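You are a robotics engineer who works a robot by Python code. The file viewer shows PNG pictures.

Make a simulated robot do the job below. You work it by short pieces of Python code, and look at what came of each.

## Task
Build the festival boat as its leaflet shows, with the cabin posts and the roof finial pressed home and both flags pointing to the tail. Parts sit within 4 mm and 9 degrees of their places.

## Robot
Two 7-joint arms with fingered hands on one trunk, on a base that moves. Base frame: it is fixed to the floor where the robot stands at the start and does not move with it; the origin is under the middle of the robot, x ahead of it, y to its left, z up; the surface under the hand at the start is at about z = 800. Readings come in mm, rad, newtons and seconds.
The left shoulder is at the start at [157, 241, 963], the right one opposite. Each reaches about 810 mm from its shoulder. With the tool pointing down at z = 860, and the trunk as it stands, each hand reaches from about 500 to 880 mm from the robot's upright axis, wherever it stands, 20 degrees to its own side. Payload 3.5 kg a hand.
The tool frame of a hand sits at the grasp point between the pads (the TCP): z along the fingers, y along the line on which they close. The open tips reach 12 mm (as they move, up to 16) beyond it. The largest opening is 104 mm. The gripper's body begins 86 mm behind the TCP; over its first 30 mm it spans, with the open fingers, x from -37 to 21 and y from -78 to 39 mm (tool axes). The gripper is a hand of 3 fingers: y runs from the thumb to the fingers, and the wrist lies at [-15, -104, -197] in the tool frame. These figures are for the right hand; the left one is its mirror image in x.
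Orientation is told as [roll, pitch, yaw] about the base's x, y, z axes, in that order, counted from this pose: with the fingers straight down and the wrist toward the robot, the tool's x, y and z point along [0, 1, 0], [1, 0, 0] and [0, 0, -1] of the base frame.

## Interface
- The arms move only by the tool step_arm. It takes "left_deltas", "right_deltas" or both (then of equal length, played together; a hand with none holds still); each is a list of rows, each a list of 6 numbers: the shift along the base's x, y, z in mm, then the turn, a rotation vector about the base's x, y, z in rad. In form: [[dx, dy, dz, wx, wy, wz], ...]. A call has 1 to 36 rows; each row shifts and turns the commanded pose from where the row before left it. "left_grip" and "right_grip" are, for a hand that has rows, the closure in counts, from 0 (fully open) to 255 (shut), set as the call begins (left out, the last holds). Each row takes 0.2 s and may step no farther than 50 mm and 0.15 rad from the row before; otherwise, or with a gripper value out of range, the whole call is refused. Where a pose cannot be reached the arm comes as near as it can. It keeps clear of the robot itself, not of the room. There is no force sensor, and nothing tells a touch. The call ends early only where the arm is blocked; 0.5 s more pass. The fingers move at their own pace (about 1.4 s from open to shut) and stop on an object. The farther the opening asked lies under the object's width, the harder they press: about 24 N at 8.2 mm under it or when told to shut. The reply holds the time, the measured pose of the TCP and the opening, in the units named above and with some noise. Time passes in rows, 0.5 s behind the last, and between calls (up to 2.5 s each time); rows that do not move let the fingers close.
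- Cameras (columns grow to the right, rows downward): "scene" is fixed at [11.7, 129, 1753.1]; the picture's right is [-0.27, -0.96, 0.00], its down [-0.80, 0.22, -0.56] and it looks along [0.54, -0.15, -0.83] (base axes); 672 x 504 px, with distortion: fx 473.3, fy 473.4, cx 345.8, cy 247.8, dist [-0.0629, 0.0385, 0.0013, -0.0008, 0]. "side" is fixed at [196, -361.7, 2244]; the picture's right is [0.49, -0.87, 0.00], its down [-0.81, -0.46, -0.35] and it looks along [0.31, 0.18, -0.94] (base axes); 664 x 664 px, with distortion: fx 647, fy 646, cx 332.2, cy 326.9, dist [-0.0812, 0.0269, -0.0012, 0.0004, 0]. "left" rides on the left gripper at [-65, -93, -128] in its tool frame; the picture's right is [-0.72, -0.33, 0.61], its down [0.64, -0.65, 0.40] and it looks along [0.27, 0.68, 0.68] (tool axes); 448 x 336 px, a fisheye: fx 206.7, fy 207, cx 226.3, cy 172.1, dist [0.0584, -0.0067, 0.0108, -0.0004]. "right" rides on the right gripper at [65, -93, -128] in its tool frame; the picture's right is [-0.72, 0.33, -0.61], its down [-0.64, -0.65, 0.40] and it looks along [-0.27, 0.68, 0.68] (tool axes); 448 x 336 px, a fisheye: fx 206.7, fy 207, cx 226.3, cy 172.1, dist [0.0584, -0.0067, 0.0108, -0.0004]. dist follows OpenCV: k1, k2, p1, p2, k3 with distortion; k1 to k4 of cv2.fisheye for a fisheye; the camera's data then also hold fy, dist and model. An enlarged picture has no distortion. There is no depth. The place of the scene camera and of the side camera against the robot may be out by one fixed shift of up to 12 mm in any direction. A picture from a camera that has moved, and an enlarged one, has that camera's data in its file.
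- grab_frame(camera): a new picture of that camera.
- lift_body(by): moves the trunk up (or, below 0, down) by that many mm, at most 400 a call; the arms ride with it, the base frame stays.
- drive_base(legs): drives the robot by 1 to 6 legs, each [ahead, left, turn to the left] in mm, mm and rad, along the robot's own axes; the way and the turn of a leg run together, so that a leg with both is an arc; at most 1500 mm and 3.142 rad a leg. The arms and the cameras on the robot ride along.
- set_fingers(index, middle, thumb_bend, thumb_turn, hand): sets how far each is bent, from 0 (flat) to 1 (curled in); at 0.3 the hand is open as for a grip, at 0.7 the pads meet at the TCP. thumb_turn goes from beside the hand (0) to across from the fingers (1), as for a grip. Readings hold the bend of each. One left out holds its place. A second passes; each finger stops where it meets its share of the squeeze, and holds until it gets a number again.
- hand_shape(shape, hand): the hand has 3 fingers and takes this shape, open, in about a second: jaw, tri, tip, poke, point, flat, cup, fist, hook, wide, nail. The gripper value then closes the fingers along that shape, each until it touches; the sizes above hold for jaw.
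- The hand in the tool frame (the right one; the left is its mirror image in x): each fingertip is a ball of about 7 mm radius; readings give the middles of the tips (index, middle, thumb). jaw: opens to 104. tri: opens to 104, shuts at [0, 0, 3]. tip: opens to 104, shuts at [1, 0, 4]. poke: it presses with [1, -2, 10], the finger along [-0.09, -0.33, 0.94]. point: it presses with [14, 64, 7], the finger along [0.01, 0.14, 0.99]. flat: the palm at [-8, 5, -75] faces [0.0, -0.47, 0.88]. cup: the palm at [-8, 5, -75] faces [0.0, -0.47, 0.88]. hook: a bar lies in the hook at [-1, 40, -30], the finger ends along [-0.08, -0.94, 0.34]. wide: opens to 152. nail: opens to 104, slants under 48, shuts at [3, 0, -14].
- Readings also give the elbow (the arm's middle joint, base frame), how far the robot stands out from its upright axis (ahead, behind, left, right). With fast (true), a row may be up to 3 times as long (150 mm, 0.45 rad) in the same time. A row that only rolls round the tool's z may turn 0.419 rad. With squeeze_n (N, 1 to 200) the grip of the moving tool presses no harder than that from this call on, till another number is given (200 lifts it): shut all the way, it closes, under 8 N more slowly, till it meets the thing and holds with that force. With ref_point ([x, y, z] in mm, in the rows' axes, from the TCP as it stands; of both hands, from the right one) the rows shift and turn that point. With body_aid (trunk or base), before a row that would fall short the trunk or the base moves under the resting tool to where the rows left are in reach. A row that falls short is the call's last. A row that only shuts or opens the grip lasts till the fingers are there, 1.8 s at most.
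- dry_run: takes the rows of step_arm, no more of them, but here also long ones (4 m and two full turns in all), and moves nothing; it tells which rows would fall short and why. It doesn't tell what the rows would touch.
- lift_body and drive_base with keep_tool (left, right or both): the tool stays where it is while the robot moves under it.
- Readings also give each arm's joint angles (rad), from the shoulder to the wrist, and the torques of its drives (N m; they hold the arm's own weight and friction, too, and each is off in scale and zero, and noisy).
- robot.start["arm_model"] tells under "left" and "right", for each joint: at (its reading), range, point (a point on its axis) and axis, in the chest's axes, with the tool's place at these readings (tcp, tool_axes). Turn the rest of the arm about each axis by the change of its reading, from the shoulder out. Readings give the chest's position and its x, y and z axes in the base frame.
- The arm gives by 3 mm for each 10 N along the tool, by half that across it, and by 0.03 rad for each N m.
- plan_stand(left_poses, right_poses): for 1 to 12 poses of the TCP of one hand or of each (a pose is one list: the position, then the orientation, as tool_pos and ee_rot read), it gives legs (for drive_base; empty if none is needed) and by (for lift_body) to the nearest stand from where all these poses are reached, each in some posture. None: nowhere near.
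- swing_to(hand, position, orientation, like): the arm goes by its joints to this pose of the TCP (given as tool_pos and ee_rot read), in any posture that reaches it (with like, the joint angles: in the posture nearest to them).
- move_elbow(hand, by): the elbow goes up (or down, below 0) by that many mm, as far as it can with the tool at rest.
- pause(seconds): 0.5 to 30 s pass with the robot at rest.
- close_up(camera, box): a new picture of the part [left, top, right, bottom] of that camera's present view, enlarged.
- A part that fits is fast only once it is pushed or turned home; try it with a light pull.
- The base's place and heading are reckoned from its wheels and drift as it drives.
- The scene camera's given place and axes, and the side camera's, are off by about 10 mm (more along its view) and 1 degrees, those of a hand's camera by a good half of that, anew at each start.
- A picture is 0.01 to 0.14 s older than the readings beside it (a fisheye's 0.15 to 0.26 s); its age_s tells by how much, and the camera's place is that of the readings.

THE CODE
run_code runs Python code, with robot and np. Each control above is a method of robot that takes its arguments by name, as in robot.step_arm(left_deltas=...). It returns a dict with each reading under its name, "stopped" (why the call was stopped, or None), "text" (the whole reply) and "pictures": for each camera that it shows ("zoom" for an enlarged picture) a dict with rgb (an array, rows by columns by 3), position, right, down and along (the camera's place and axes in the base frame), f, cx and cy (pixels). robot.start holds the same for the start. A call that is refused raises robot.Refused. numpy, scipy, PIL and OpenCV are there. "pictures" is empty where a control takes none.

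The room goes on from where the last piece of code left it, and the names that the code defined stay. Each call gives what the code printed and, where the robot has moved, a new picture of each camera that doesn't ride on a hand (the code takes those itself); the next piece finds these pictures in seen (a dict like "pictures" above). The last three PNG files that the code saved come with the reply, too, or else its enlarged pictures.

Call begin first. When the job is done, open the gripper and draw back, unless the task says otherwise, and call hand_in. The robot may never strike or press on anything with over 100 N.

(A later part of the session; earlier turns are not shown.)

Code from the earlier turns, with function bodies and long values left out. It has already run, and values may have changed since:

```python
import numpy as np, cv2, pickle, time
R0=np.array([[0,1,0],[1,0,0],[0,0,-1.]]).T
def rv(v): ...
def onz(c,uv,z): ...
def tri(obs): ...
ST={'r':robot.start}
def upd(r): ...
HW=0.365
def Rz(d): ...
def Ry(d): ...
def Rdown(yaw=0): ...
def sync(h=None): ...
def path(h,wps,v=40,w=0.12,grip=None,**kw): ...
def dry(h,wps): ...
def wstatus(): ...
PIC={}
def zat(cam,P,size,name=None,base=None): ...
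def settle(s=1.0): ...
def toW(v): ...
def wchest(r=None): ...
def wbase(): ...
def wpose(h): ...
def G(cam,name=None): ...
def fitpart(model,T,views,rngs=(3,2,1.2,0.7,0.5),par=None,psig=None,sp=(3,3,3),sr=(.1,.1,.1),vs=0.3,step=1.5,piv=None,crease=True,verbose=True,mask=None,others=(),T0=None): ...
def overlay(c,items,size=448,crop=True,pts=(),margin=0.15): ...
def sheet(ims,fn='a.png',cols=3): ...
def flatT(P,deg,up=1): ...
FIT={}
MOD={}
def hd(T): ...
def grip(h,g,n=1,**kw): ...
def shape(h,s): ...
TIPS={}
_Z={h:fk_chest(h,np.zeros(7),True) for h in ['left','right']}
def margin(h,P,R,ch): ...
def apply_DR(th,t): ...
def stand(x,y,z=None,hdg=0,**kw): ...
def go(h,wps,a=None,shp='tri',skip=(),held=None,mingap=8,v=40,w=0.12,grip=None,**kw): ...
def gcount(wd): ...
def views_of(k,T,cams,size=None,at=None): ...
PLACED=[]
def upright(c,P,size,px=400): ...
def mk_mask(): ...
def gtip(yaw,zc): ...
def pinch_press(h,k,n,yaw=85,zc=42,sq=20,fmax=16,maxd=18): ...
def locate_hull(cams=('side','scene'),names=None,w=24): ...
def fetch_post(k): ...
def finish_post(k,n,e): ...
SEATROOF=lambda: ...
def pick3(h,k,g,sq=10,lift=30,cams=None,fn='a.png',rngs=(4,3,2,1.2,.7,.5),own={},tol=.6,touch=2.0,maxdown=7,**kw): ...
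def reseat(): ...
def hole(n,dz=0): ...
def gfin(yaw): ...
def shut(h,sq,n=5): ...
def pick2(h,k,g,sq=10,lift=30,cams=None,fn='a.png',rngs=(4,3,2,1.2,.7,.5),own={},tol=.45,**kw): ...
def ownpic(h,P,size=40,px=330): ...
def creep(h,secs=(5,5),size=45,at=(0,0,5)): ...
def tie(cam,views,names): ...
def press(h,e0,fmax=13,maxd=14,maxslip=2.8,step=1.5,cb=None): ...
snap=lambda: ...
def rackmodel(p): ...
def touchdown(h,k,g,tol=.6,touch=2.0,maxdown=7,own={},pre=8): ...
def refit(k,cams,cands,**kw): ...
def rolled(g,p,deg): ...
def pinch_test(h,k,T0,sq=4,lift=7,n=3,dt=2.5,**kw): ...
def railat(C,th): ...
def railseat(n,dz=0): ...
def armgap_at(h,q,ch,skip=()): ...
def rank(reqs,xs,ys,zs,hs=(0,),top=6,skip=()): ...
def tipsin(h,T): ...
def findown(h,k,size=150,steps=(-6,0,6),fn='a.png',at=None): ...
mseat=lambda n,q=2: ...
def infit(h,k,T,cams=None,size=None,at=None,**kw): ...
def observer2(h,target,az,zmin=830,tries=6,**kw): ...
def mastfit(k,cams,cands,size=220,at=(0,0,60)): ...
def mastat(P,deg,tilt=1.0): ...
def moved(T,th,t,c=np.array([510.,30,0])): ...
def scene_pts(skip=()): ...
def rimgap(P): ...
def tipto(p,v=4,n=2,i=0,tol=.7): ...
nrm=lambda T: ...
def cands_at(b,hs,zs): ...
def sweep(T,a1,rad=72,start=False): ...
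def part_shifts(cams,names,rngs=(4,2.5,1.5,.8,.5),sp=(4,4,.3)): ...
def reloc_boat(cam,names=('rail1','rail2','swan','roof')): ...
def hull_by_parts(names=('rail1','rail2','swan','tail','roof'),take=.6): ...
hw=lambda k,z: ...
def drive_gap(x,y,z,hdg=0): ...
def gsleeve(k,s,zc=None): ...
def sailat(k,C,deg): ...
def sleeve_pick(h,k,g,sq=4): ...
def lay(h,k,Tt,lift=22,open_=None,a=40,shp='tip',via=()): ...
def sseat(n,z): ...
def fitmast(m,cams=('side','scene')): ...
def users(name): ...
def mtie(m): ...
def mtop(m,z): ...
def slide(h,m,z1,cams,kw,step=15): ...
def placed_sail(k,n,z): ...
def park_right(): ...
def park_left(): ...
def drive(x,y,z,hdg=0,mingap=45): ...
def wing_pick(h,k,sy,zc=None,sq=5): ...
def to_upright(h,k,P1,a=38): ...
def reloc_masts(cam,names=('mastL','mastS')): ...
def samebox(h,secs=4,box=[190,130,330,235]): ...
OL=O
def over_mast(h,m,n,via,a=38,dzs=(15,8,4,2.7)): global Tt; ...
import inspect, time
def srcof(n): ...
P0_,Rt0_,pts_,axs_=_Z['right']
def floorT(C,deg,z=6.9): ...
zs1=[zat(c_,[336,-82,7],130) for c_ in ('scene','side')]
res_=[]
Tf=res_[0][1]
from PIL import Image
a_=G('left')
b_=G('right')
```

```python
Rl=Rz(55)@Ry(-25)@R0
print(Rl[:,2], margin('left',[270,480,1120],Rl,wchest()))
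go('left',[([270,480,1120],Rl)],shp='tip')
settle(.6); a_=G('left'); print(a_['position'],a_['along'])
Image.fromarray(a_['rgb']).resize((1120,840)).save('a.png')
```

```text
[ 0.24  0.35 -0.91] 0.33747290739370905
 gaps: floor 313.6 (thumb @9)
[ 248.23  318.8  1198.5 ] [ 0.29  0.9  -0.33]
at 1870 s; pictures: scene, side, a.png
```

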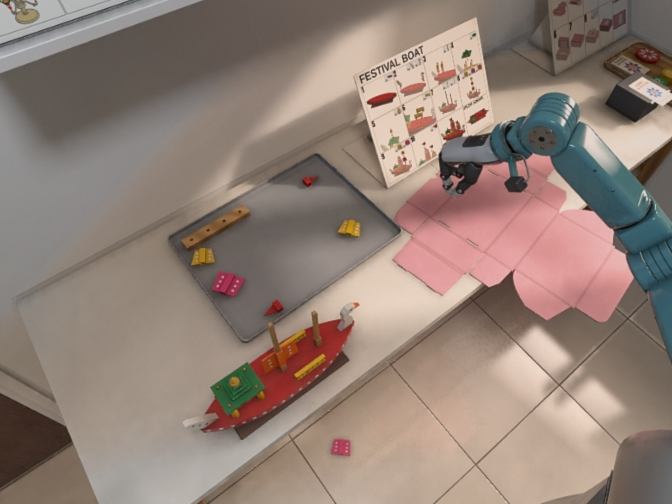

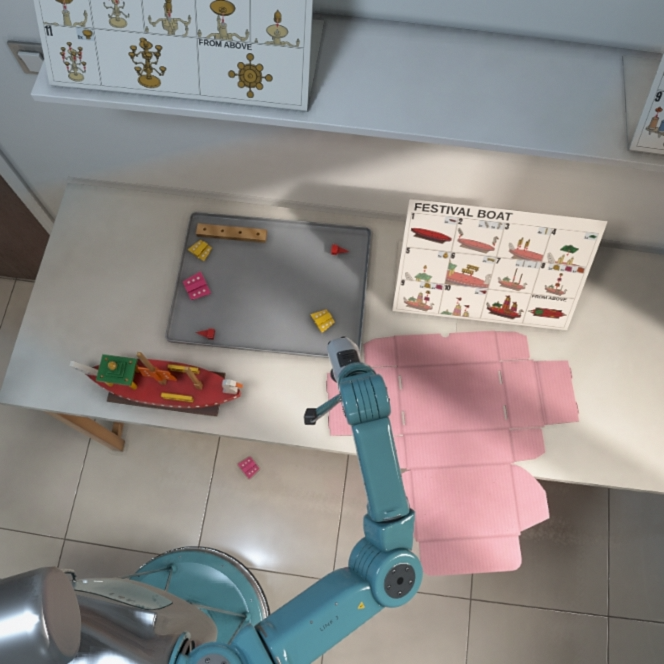

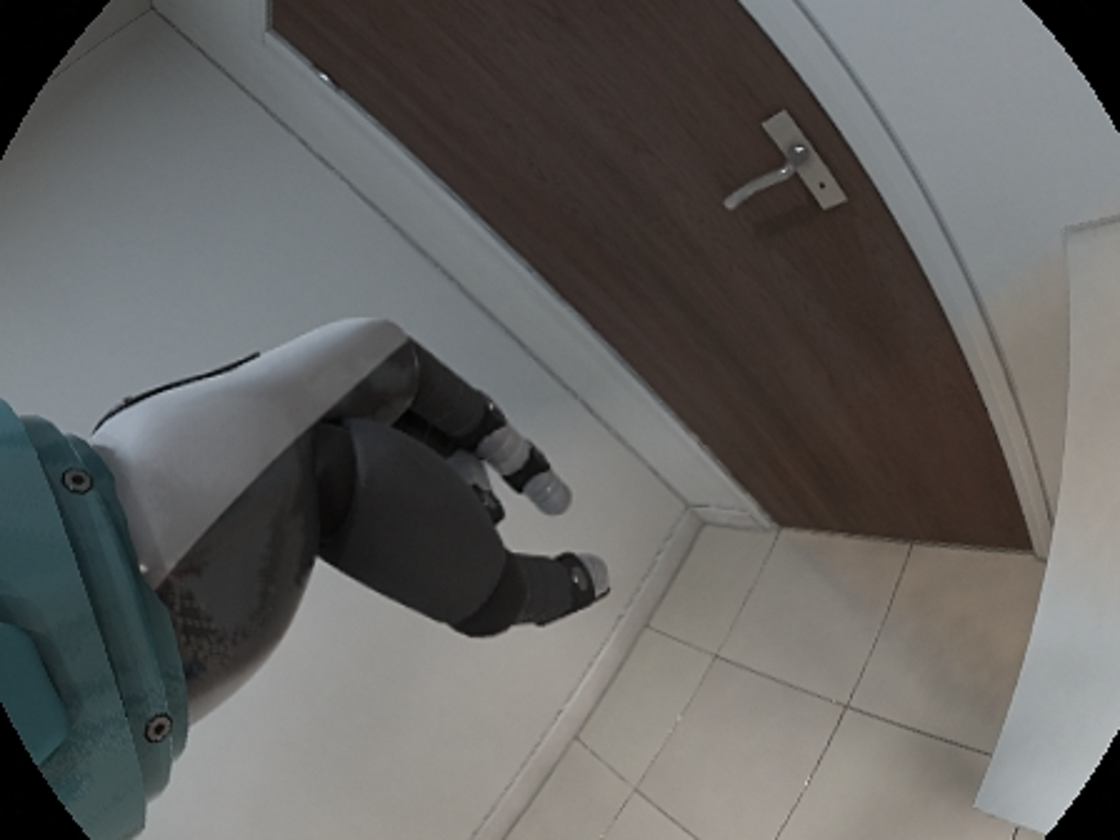

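```python
def spearR(th,d):
    t,a=np.radians(th),np.radians(d); e=np.array([np.cos(a),np.sin(a),0]); u=e*np.cos(t)-np.array([0,0,np.sin(t)]); n=e*np.sin(t)+np.array([0,0,np.cos(t)])
    return np.c_[np.cross(-n,u),-n,u]
def spear0(tip,th,d,tt=(0,0,156)): R=spearR(th,d); return np.asarray(tip,float)-R@np.array(tt,float),R
def rb(p): b=wbase(); return rv([0,0,b[2]])@np.array(p,float)+[b[0],b[1],0]
def hdg_(): return np.degrees(wbase()[2])
def go2(h,wps,v=40,w=0.12,**kw):
    sync(h); d=dry(h,wps)
    if 'every row' not in d: print(d); raise RuntimeError('not in reach')
    return path(h,wps,v,w,**kw)
def qs(h='right'): print(' q',np.round(ST['r'][h+'_joint angles'],2),'elb',toW(ST['r'][h+'_elbow']).round(0),'tcp',wpose(h)[0].round(1),'chest',wchest()[0].round(0),ST['r']['trunk travel left (down, up)'],ST['r']['stands out'])
go('left',[([380,300,1150],Rdown(-20))],shp='tip')
drive(-450,-57,1225)
go2('right',[(rb([560,-330,1080]),Rdown(20))])
stand(-450,-57,None,60)
qs()
```

```text
gaps: floor 313.8 (thumb @4)
 drive gaps [(244, 'tail'), (270, 'swan')]
 base [-453.25  -55.56    0.01] chest z 1226.0
 base [-456.12  -53.08    1.06] chest z 1226.0
 q [ 1.18  0.93 -0.65  1.66  1.18 -1.44  0.15] elb [  81.  -66. 1148.] tcp [ 103.2  280.3 1078.8] chest [-435.  -19. 1226.] [-319.0, 435.0] [616.0, 240.0, 502.0, 547.0]
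at 1879 s; pictures: scene, side
```

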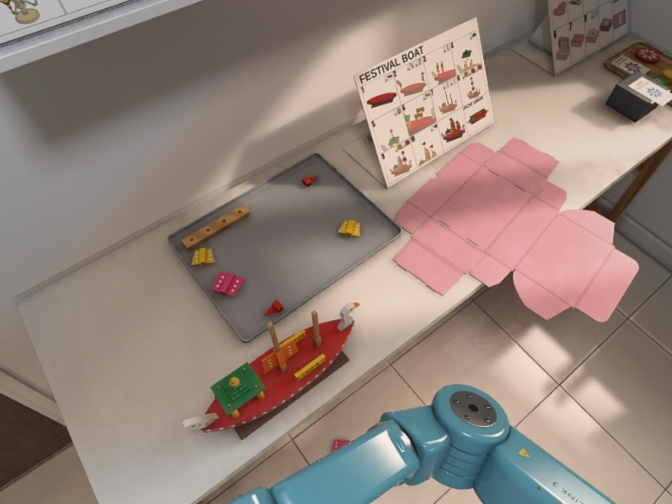

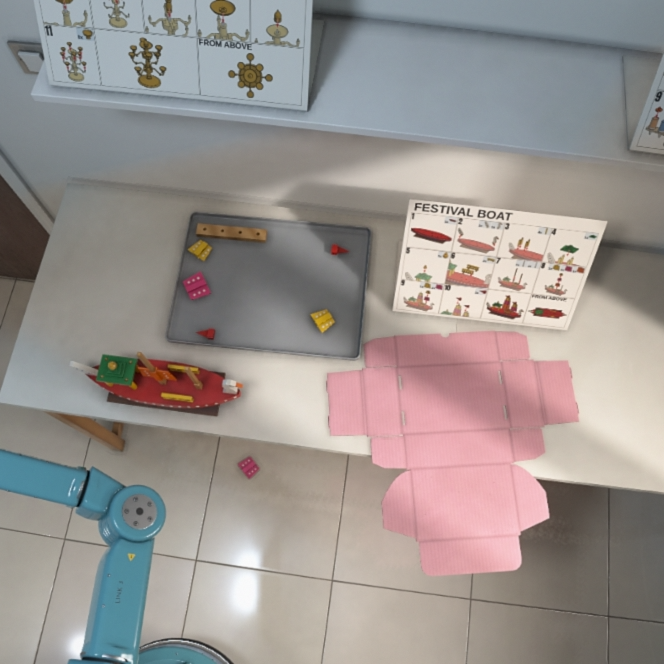

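```python
go2('right',[(rb([540,-300,900]),Rdown(hdg_()+25))])
go2('left',[(rb([560,300,1000]),Rdown(hdg_()-20))])
r_=upd(robot.lift_body(by=-330)); sync(); print(r_['text'][:300]); qs(); qs('left')
OFFX=np.array([-274.,0,0])
Tlow=spear0(np.array([300,-55,60.])+OFFX,46,-41.3)
wl=[(rb([480,-300,400]),Rdown(hdg_()+60)),Tlow]
print(Tlow[0]); print(dry('right',wl))
```

```text
time_s: 1887.2
left_tool_pos: [-630.9, 375.7, 681.1]
left_ee_rot: [-0.002, -0.002, 1.104]
left_gripper_width: 20.7
left_shape: tip
left_bend: [0.62, 0.93, 0.62, 1.0]
left_fingertips: [[-0.8, 17.3, 4.3], [8.8, -4.9, -47.1], [0.0, -18.4, 2.8]]
left_joint angles: [0.791, 0.988, -0.087, 2.253, 1.044, -1
 q [ 0.58  1.22 -0.35  2.21  0.94 -0.97  0.34] elb [ 113. -105.  785.] tcp [ 69.1 271.9 580.5] chest [-373.   93.  907.] [0.0, 754.0] [607.0, 240.0, 569.0, 595.0]
 q [ 0.79  0.99 -0.09  2.25  1.04 -1.48  0.31] elb [-750.  423.  742.] tcp [-446.9  581.   681.5] chest [-373.   93.  907.] [0.0, 754.0] [607.0, 240.0, 569.0, 595.0]
[-55.41  16.52 172.22]
every row is in reach
right fingertips at the last pose, as now bent (base frame): [[-55.0, 1.0, 166.0], [-87.0, 24.0, 215.0], [-48.0, 2.0, 174.0]]
at 1887 s; pictures: scene, side
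```

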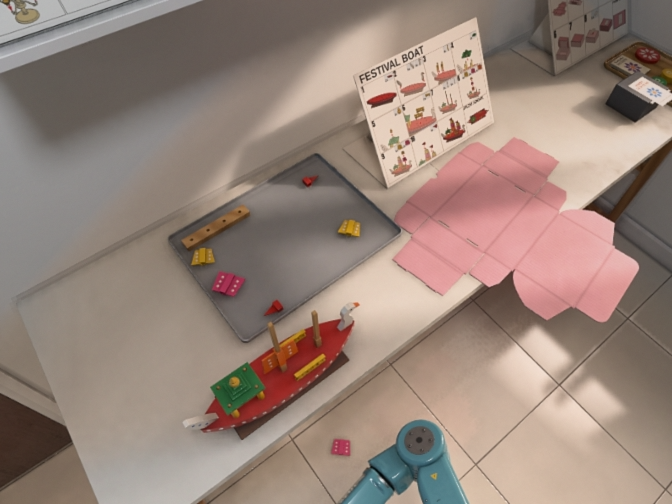

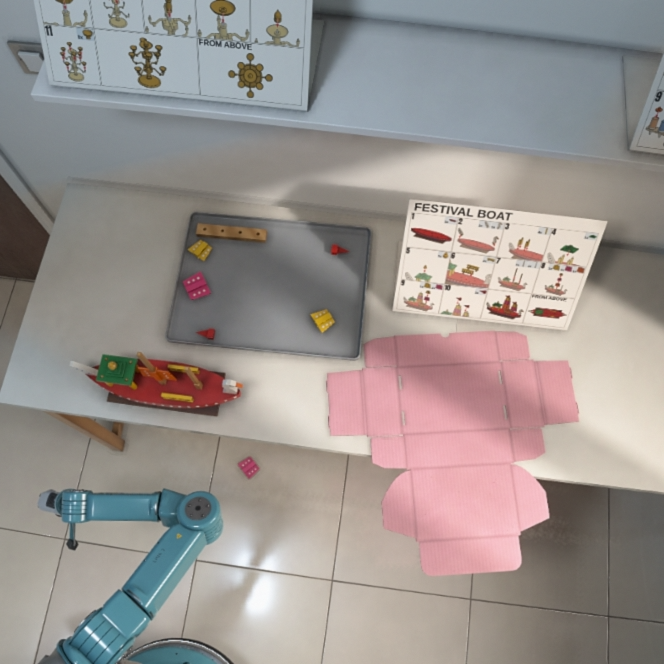

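```python
go2('right',wl[:1]); qs()
go2('right',wl[1:]); qs(); settle(.6)
a_=G('right'); print(a_['position'],a_['along'])
Image.fromarray(a_['rgb']).resize((1120,840)).save('a.png')
for tip_,th_ in (([316,-68,7],46),([316,-68,7],44),([316,-68,7],42),([335,-85,39],46),([345,-95,25],40),([345,-95,25],38)):
    T_=spear0(np.array(tip_)+OFFX,th_,-41.3); print(tip_,th_,dry('right',[T_])[:150].split('\n')[0])
```

```text
q [ 0.53  1.05 -0.67  1.71  1.47 -0.63 -0.93] elb [ 91. -97. 736.] tcp [ 39.3 221.8 400. ] chest [-373.   94.  907.] [0.0, 754.0] [607.0, 240.0, 569.0, 567.0]
 q [ 0.37  0.5  -0.97  1.13  0.19 -0.78 -0.48] elb [-48. -76. 624.] tcp [-56.3  12.2 171. ] chest [-373.   93.  907.] [0.0, 754.0] [607.0, 240.0, 569.0, 440.0]
[-109.97  -13.98  314.05] [ 0.16  0.23 -0.96]
[316, -68, 7] 46 every row is in reach
[316, -68, 7] 44 every row is in reach
[316, -68, 7] 42 every row is in reach
[335, -85, 39] 46 every row is in reach
[345, -95, 25] 40 every row is in reach
[345, -95, 25] 38 every row is in reach
at 1892 s; pictures: scene, side, a.png
```

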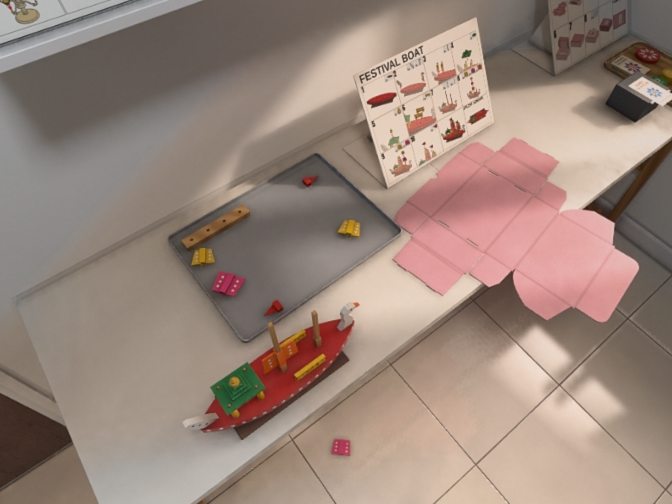

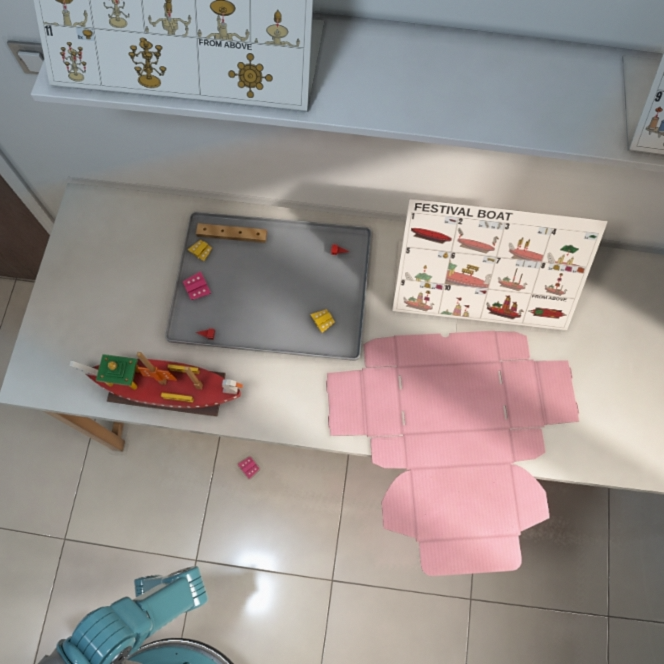

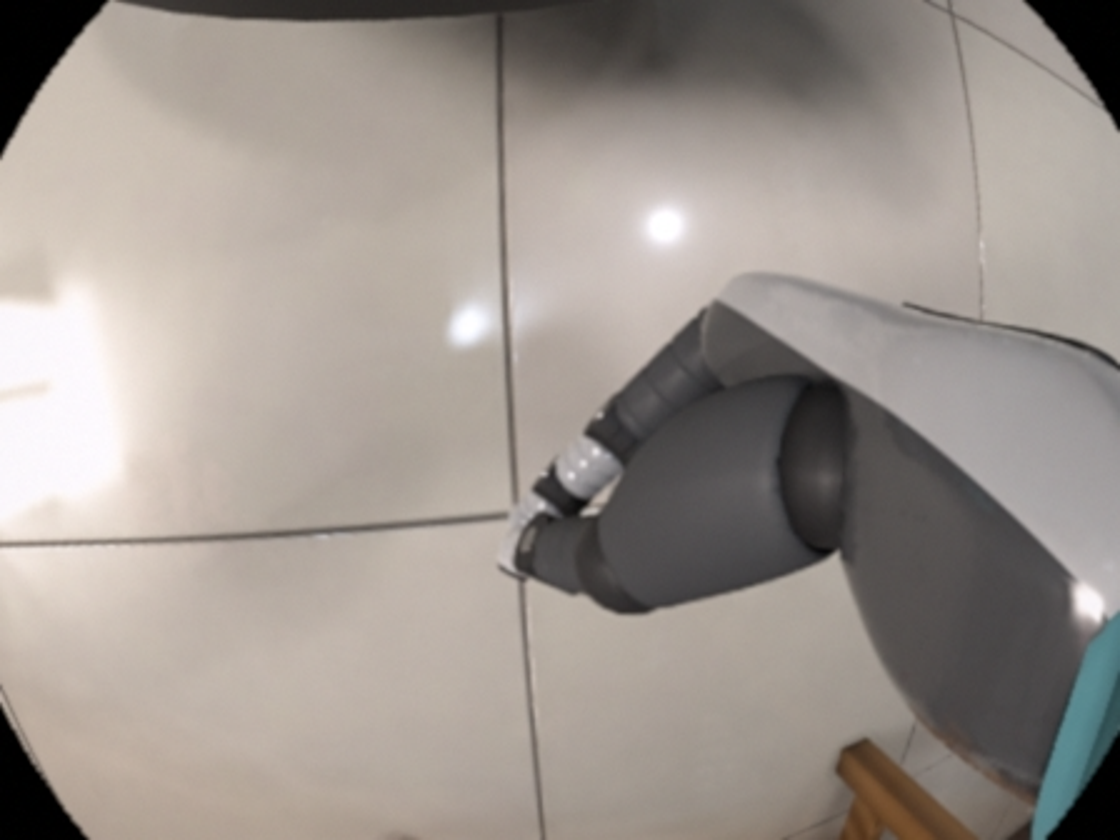

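```python
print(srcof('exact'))
def tipnow(tt=(0,0,156)): P,R=wpose('right'); return P+R@np.array(tt,float)
for tip_,th_ in (([305,-59,7],45),([316,-68,7],45),([322,-73,20],45),([335,-85,39],45),([345,-95,26],45),([345,-95,25],39)):
    T_=spear0(np.array(tip_)+OFFX,th_,-41.3); path('right',[T_],v=8,w=.03); settle(.5); print(tip_,th_,'tip err',(tipnow()-OFFX-tip_).round(2)); qs()
for tip_,th_ in (([385,-130,120],20),([400,-143,290],-10)):
    T_=spear0(np.array(tip_)+OFFX,th_,-41.3); go2('right',[T_],v=20,w=.08); qs()
settle(.5); a_=G('right'); print(a_['position'],a_['along'])
Image.fromarray(a_['rgb']).resize((1120,840)).save('a.png')
```

```text
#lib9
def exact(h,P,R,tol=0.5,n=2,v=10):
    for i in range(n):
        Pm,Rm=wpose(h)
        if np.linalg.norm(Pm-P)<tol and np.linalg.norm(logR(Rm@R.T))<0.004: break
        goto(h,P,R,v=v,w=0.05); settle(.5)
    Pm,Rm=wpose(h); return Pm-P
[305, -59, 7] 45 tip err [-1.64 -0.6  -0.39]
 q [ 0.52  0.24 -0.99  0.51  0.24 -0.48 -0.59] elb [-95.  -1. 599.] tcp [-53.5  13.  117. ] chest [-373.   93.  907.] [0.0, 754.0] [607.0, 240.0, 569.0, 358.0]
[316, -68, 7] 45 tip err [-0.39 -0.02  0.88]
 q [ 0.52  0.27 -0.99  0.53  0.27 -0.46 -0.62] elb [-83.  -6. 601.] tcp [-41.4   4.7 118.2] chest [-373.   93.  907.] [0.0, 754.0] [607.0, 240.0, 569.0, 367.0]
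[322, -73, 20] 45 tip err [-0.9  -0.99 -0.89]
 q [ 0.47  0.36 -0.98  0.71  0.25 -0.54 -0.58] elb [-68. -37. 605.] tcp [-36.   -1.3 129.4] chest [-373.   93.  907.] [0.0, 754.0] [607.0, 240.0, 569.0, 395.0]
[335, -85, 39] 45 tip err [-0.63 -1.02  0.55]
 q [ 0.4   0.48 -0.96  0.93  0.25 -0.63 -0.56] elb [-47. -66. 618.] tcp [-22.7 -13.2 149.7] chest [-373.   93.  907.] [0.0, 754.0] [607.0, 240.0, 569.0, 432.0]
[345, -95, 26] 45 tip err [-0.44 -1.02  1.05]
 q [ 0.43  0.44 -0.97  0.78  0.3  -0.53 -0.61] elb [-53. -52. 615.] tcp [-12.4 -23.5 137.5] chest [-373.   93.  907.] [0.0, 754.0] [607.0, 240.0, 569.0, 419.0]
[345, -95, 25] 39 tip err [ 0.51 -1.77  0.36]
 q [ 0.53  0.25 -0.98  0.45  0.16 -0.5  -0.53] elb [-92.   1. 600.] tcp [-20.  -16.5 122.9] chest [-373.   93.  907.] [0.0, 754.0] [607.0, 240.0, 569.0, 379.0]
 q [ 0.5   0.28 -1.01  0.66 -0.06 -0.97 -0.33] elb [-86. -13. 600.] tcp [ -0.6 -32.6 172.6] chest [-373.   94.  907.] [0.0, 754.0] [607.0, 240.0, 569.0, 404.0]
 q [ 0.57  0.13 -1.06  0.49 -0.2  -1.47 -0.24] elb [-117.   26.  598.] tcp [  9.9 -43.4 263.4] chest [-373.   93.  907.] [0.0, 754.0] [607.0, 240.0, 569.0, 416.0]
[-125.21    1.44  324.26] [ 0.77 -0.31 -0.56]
at 1906 s; pictures: scene, side, a.png
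```

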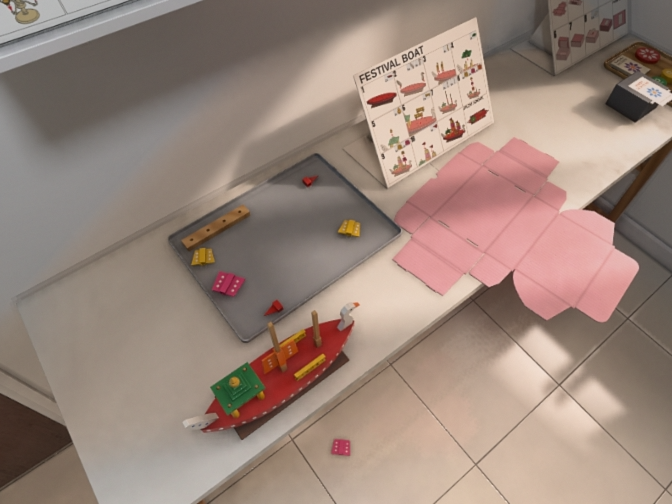

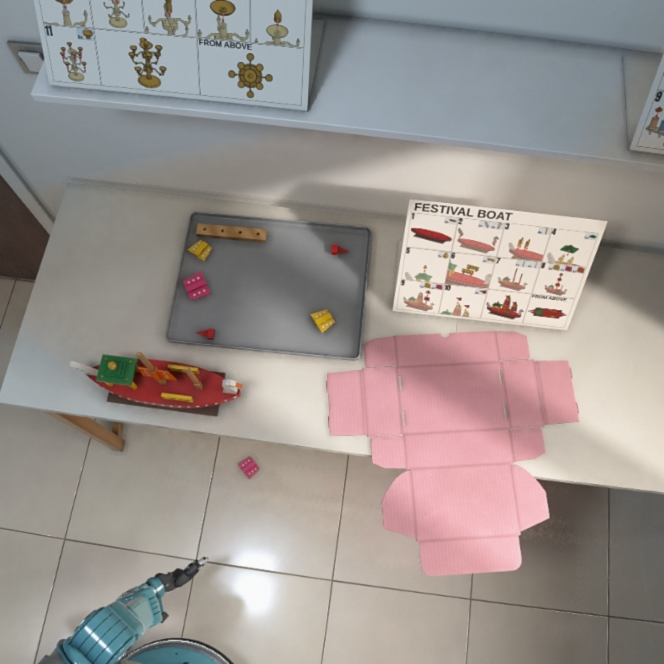

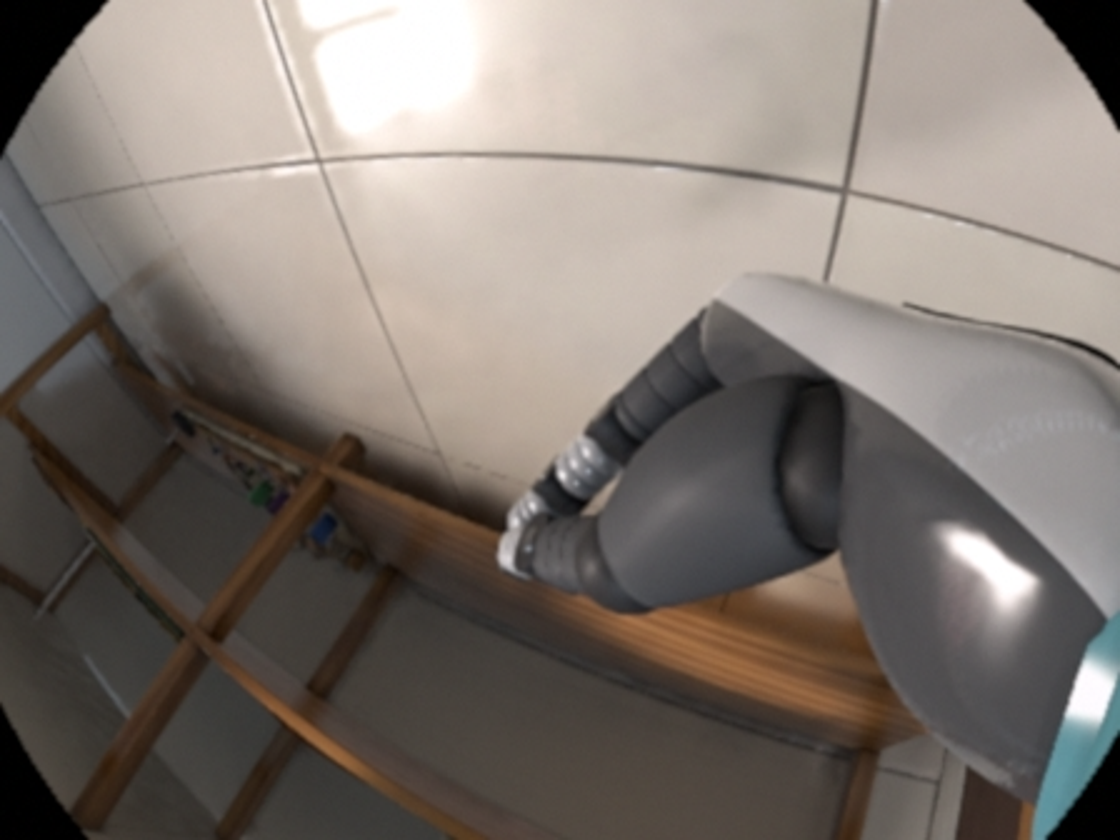

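```python
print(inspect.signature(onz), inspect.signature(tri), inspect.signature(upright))
PIC['u1']=a_
print(onz(a_,(350/2.5,437/2.5),0), onz(a_,(105/2.5,308/2.5),0))
s_=G('side'); print(onz(s_,(123,450),0))
go2('right',[spear0([126,-143+60,420],-10,-5)],v=30,w=.1); settle(.6)
b_=G('right'); PIC['u2']=b_; print(b_['position'],b_['along'])
Image.fromarray(b_['rgb']).resize((1120,840)).save('a.png')
```

```text
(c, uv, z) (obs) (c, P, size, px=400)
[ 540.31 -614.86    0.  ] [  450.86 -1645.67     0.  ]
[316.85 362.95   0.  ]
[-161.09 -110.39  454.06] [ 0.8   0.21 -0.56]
at 1909 s; pictures: scene, side, a.png
```

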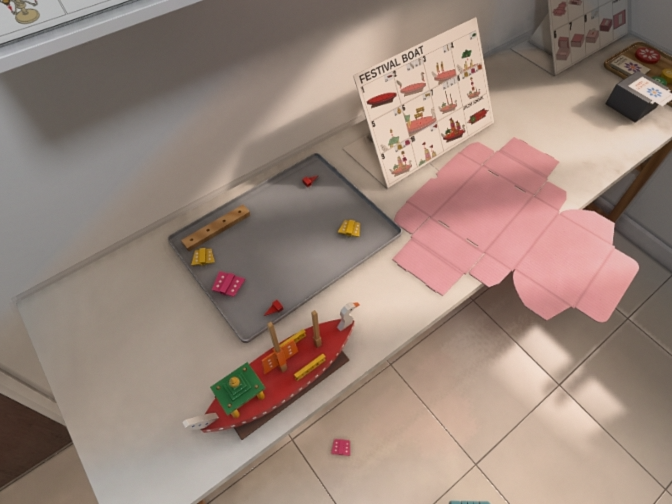

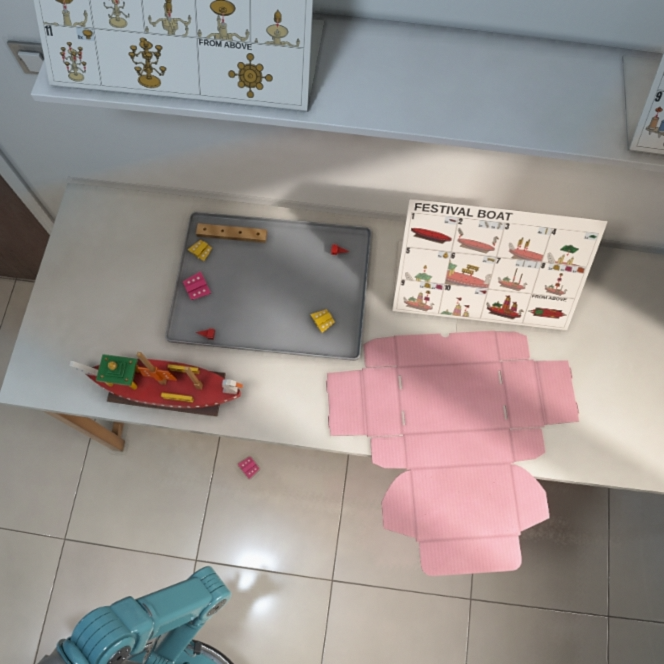

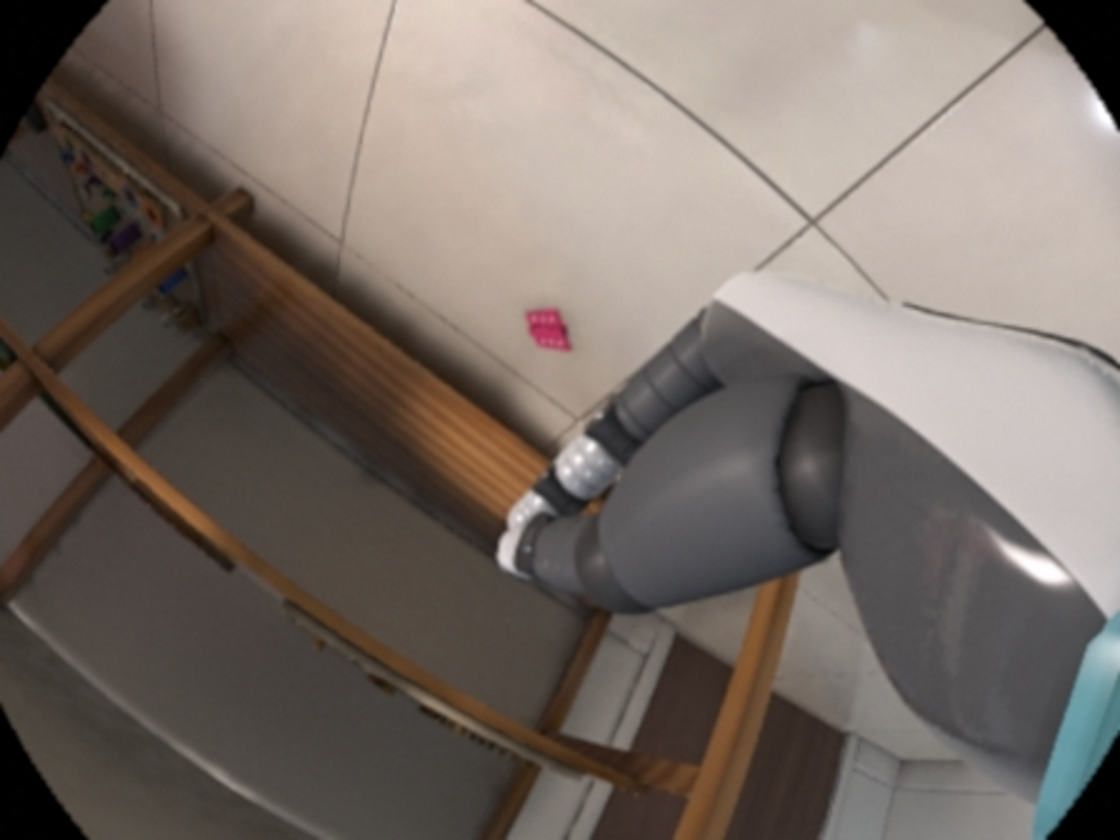

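```python
print(onz(b_,(243/2.5,190/2.5),0), onz(b_,(548/2.5,329/2.5),7))
go2('right',[spear0(np.array([300,-55,200.])+OFFX,46,-41.3),(rb([480,-300,450]),Rdown(hdg_()+60)),(rb([540,-300,680]),Rdown(hdg_()+25))]); qs()
upd(robot.lift_body(by=320)); sync(); qs()
go2('right',[(rb([560,-330,1120]),Rdown(hdg_()+20))])
go2('left',[(rb([560,340,1130]),Rdown(hdg_()-25))])
stand(wbase()[0],wbase()[1],None,0); qs()
Tm0=(np.array([384.6,-63.4,983.]),Rdown(0))
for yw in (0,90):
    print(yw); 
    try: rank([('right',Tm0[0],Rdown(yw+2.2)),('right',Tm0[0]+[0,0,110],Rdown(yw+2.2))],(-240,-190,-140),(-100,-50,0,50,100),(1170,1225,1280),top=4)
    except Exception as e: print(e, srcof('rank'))
```

```text
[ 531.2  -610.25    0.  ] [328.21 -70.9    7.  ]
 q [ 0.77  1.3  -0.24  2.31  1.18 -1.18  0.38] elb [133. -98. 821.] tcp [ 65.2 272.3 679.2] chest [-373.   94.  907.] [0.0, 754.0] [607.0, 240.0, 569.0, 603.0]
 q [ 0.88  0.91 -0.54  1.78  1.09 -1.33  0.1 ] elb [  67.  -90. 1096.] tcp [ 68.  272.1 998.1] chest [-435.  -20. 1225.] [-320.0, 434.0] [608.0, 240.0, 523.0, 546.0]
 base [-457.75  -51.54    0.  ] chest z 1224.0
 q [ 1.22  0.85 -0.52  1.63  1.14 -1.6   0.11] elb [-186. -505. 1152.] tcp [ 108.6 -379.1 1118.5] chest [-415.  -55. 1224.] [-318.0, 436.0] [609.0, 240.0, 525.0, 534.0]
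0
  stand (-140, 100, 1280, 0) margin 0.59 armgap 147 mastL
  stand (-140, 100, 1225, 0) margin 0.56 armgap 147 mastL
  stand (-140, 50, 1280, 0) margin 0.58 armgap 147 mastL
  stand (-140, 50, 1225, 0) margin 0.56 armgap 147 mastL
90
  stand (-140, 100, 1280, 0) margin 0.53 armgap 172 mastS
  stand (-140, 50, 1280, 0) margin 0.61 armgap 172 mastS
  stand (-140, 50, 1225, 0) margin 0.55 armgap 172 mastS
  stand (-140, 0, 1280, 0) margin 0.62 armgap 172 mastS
at 1924 s; pictures: scene, side
```

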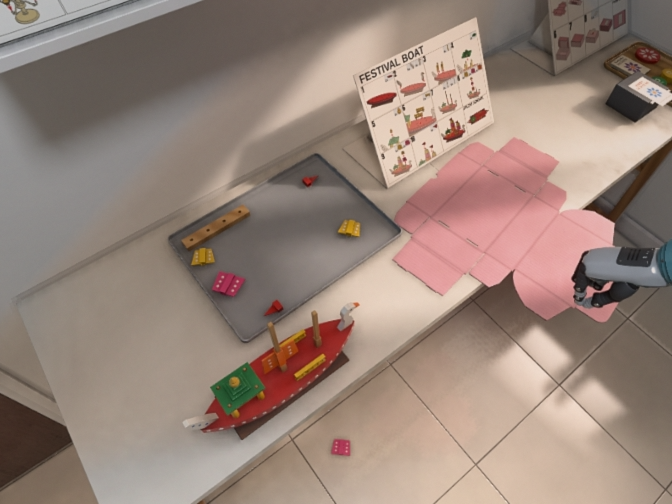

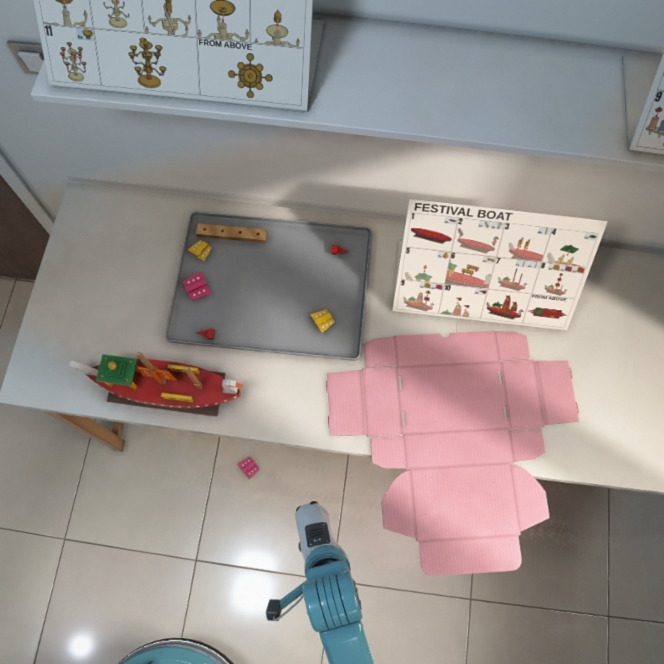

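```python
drive(-190,-50,1225)
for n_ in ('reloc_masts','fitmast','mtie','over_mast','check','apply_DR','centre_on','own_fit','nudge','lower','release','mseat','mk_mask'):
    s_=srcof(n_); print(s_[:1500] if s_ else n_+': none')
print(margin('right',Tm0[0],Rdown(2.2),wchest()), OL[0], OL[1].round(2))
```

```text
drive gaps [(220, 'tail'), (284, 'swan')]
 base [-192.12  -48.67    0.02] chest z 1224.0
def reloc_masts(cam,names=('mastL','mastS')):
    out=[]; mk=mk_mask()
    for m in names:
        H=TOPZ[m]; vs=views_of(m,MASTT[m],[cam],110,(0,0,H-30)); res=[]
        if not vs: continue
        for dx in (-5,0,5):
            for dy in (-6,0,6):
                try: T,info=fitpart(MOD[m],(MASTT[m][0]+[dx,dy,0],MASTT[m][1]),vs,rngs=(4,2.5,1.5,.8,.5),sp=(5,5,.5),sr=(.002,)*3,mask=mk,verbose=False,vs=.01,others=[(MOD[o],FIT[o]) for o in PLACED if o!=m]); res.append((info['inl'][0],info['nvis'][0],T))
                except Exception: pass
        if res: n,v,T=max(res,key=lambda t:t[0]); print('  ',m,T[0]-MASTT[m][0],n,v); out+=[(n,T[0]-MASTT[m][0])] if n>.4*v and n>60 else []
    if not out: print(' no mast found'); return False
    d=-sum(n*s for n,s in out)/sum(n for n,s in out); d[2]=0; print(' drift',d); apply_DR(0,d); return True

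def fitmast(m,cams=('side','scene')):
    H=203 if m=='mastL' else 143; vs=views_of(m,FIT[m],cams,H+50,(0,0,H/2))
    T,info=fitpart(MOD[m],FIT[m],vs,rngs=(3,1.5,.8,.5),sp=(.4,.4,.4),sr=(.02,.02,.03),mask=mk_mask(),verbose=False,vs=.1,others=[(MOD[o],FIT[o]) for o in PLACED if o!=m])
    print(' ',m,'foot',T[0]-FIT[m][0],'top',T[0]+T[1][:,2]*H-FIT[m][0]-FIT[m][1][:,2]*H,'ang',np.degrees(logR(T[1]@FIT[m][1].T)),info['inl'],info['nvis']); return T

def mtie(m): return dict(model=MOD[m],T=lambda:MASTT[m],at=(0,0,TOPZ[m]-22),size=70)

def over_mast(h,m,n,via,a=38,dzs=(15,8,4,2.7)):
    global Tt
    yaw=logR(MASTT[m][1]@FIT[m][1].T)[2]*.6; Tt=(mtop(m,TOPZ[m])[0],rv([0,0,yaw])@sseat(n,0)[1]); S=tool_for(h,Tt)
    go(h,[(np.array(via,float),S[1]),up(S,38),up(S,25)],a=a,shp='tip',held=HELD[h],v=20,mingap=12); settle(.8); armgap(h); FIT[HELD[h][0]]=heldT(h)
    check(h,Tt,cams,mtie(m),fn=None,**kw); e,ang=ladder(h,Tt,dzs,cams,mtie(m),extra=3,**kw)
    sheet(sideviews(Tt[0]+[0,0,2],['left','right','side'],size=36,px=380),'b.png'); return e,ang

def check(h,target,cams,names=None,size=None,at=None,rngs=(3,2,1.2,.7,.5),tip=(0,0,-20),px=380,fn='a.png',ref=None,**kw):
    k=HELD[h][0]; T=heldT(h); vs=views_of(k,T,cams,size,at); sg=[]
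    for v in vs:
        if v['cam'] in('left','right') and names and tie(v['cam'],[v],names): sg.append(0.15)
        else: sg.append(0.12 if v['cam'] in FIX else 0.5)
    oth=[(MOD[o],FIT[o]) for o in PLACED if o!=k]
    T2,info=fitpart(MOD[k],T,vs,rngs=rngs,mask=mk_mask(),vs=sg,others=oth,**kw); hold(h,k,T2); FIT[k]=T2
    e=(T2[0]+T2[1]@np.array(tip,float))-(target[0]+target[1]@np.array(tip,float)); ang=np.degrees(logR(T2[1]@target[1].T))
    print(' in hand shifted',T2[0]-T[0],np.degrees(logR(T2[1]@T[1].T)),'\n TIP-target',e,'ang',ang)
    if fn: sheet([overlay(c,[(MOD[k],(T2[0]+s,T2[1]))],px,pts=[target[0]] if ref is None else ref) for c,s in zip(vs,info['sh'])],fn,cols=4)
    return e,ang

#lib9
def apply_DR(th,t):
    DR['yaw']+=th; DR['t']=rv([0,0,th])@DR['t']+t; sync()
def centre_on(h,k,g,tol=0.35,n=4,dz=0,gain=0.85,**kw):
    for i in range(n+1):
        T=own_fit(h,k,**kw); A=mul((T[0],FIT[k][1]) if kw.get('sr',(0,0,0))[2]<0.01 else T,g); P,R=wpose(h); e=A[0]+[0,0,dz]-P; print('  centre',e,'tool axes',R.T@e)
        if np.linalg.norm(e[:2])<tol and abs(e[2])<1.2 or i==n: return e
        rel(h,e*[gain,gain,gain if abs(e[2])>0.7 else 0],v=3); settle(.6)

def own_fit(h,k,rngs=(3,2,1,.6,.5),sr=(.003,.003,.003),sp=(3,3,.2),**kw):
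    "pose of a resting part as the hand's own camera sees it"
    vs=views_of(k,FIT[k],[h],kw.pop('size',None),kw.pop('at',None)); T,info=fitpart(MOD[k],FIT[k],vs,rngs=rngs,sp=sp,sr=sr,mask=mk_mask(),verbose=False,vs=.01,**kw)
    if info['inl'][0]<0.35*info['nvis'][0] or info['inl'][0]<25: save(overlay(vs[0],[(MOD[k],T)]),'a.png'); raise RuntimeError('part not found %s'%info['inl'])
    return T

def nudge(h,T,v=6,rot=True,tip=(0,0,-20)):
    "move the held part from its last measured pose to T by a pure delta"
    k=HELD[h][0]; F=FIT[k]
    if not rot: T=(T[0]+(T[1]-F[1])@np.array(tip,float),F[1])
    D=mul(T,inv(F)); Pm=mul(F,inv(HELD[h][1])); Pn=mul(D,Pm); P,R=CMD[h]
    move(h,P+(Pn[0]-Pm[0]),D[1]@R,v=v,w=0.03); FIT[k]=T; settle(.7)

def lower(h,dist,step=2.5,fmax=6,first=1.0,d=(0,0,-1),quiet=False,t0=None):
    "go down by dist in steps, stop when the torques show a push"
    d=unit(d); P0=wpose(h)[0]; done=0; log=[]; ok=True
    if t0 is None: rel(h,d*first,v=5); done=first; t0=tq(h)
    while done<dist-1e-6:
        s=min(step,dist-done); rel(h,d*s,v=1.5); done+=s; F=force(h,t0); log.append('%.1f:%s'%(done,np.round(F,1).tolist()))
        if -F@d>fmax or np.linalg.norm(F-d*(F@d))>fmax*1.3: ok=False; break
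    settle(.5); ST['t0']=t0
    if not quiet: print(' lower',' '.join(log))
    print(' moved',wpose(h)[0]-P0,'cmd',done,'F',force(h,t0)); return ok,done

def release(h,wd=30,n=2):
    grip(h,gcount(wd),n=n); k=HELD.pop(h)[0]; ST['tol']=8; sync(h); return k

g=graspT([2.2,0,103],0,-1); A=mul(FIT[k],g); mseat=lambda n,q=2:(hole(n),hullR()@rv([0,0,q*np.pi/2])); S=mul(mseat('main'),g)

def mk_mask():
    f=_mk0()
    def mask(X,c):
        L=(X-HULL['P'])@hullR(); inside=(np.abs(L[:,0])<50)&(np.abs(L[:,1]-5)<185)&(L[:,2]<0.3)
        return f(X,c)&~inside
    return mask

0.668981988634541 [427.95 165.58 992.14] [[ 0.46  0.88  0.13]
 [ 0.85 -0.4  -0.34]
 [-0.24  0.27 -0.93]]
at 1927 s; pictures: scene, side
```

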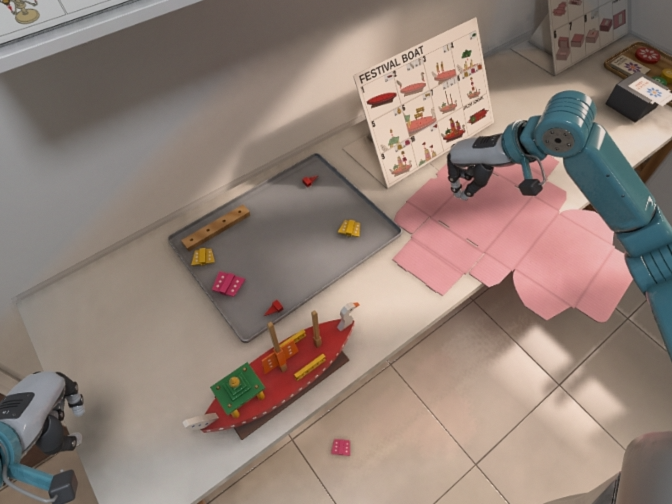

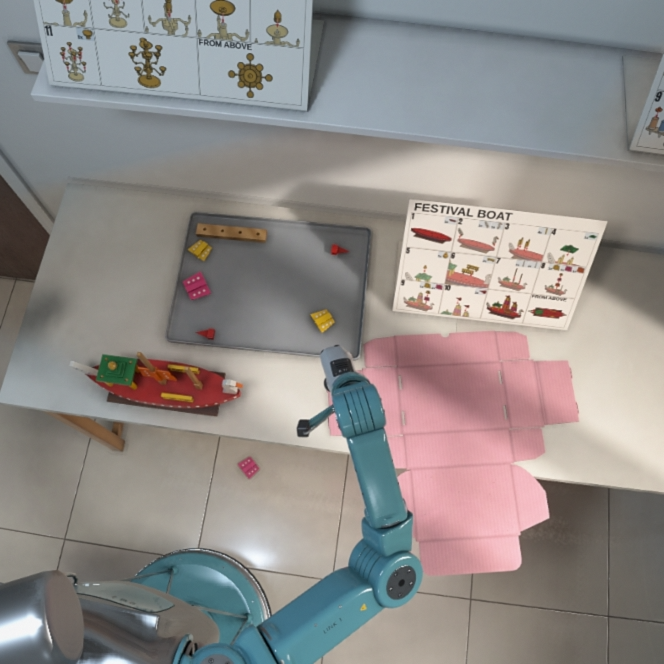

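```python
shape('right','tri'); grip('right',gcount(36),n=2,squeeze_n=200)
go('right',[([385,-150,1100],Rdown(2))],shp='tri'); settle(.6)
def reloc_all(cam,names=('rail1','rail2','swan','roof','mastL','mastS','orange','tail'),span=(-12,-6,0,6,12),apply=True,yaw=True,fn='a.png'):
    mk=mk_mask(); D=[]; ims=[]; base=G(cam); vsd={}
    for k in names:
        if k not in PLACED: continue
        v=views_of(k,FIT[k],[cam],np.linalg.norm(np.ptp(MOD[k]['V'],axis=0))+45)
        if v: vsd[k]=v
    def one(k,off,rngs):
        return fitpart(MOD[k],(FIT[k][0]+off,FIT[k][1]),vsd[k],rngs=rngs,sp=(5,5,.3),sr=(.002,.002,.015),mask=None,verbose=False,vs=.01,step=2.5,others=[(MOD[o],(FIT[o][0]+off,FIT[o][1])) for o in PLACED if o!=k])
    c=[]
    for k in [k for k in ('swan','rail1','rail2','roof','orange') if k in vsd][:3]:
        for dx in span:
            for dy in span:
                try: T,i=one(k,np.array([dx,dy,0.]),(4,2.5,1.2,.6)); c.append((i['inl'][0]/max(i['nvis'][0],30),k,T[0]-FIT[k][0]))
                except Exception: pass
    c.sort(key=lambda t:-t[0]); off=c[0][2]*[1,1,0]; print(' coarse',c[0])
    for k in vsd:
        try: T,i=one(k,off,(3,2,1.2,.7,.5))
        except Exception: continue
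        ctr=MOD[k]['V'].mean(0); a,b=T[0]+T[1]@ctr,FIT[k][0]+FIT[k][1]@ctr; q=i['inl'][0]/max(i['nvis'][0],1)
        print('  ',k,(a-b).round(1),i['inl'],i['nvis']); ims.append(overlay(vsd[k][0],[(MOD[k],T)],300))
        if q>.5 and i['inl'][0]>30: D.append((a[:2],b[:2],min(i['inl'][0],150)))
    if fn: sheet(ims,fn,cols=4)
    A=np.array([d[0] for d in D]); B=np.array([d[1] for d in D]); w=np.array([d[2] for d in D],float); w/=w.sum(); ca,cb=w@A,w@B; a,b=A-ca,B-cb
    th=np.arctan2(w@(a[:,0]*b[:,1]-a[:,1]*b[:,0]),w@(a*b).sum(1)) if yaw else 0.
    t=np.r_[cb,0]-rv([0,0,th])@np.r_[ca,0]; print(' yaw %.2f deg, shift at boat'%np.degrees(th),cb-ca)
    if apply: apply_DR(th,t)
    return th,t
t1=time.time(); th_,t_=reloc_all('right',apply=False); print(time.time()-t1)
```

```text
gaps: floor 289.0 (index @9)
 coarse (0.7, 'swan', array([-0.59, -1.82,  0.01]))
   rail1 [-1.8 -3.8 -0. ] [79] [170]
   rail2 [-1.8 -2.7 -0. ] [109] [165]
   swan [-0.6 -1.8  0. ] [89] [120]
   roof [-3.6 -1.7  0. ] [130] [309]
   mastL [-2.5 -1.1  0. ] [70] [205]
   mastS [-1.7 -1.7  0. ] [108] [186]
   orange [-2.2 -1.9 -0. ] [168] [237]
 yaw -0.63 deg, shift at boat [1.66 2.02]
23.885870456695557
at 1932 s; pictures: scene, side, a.png
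```

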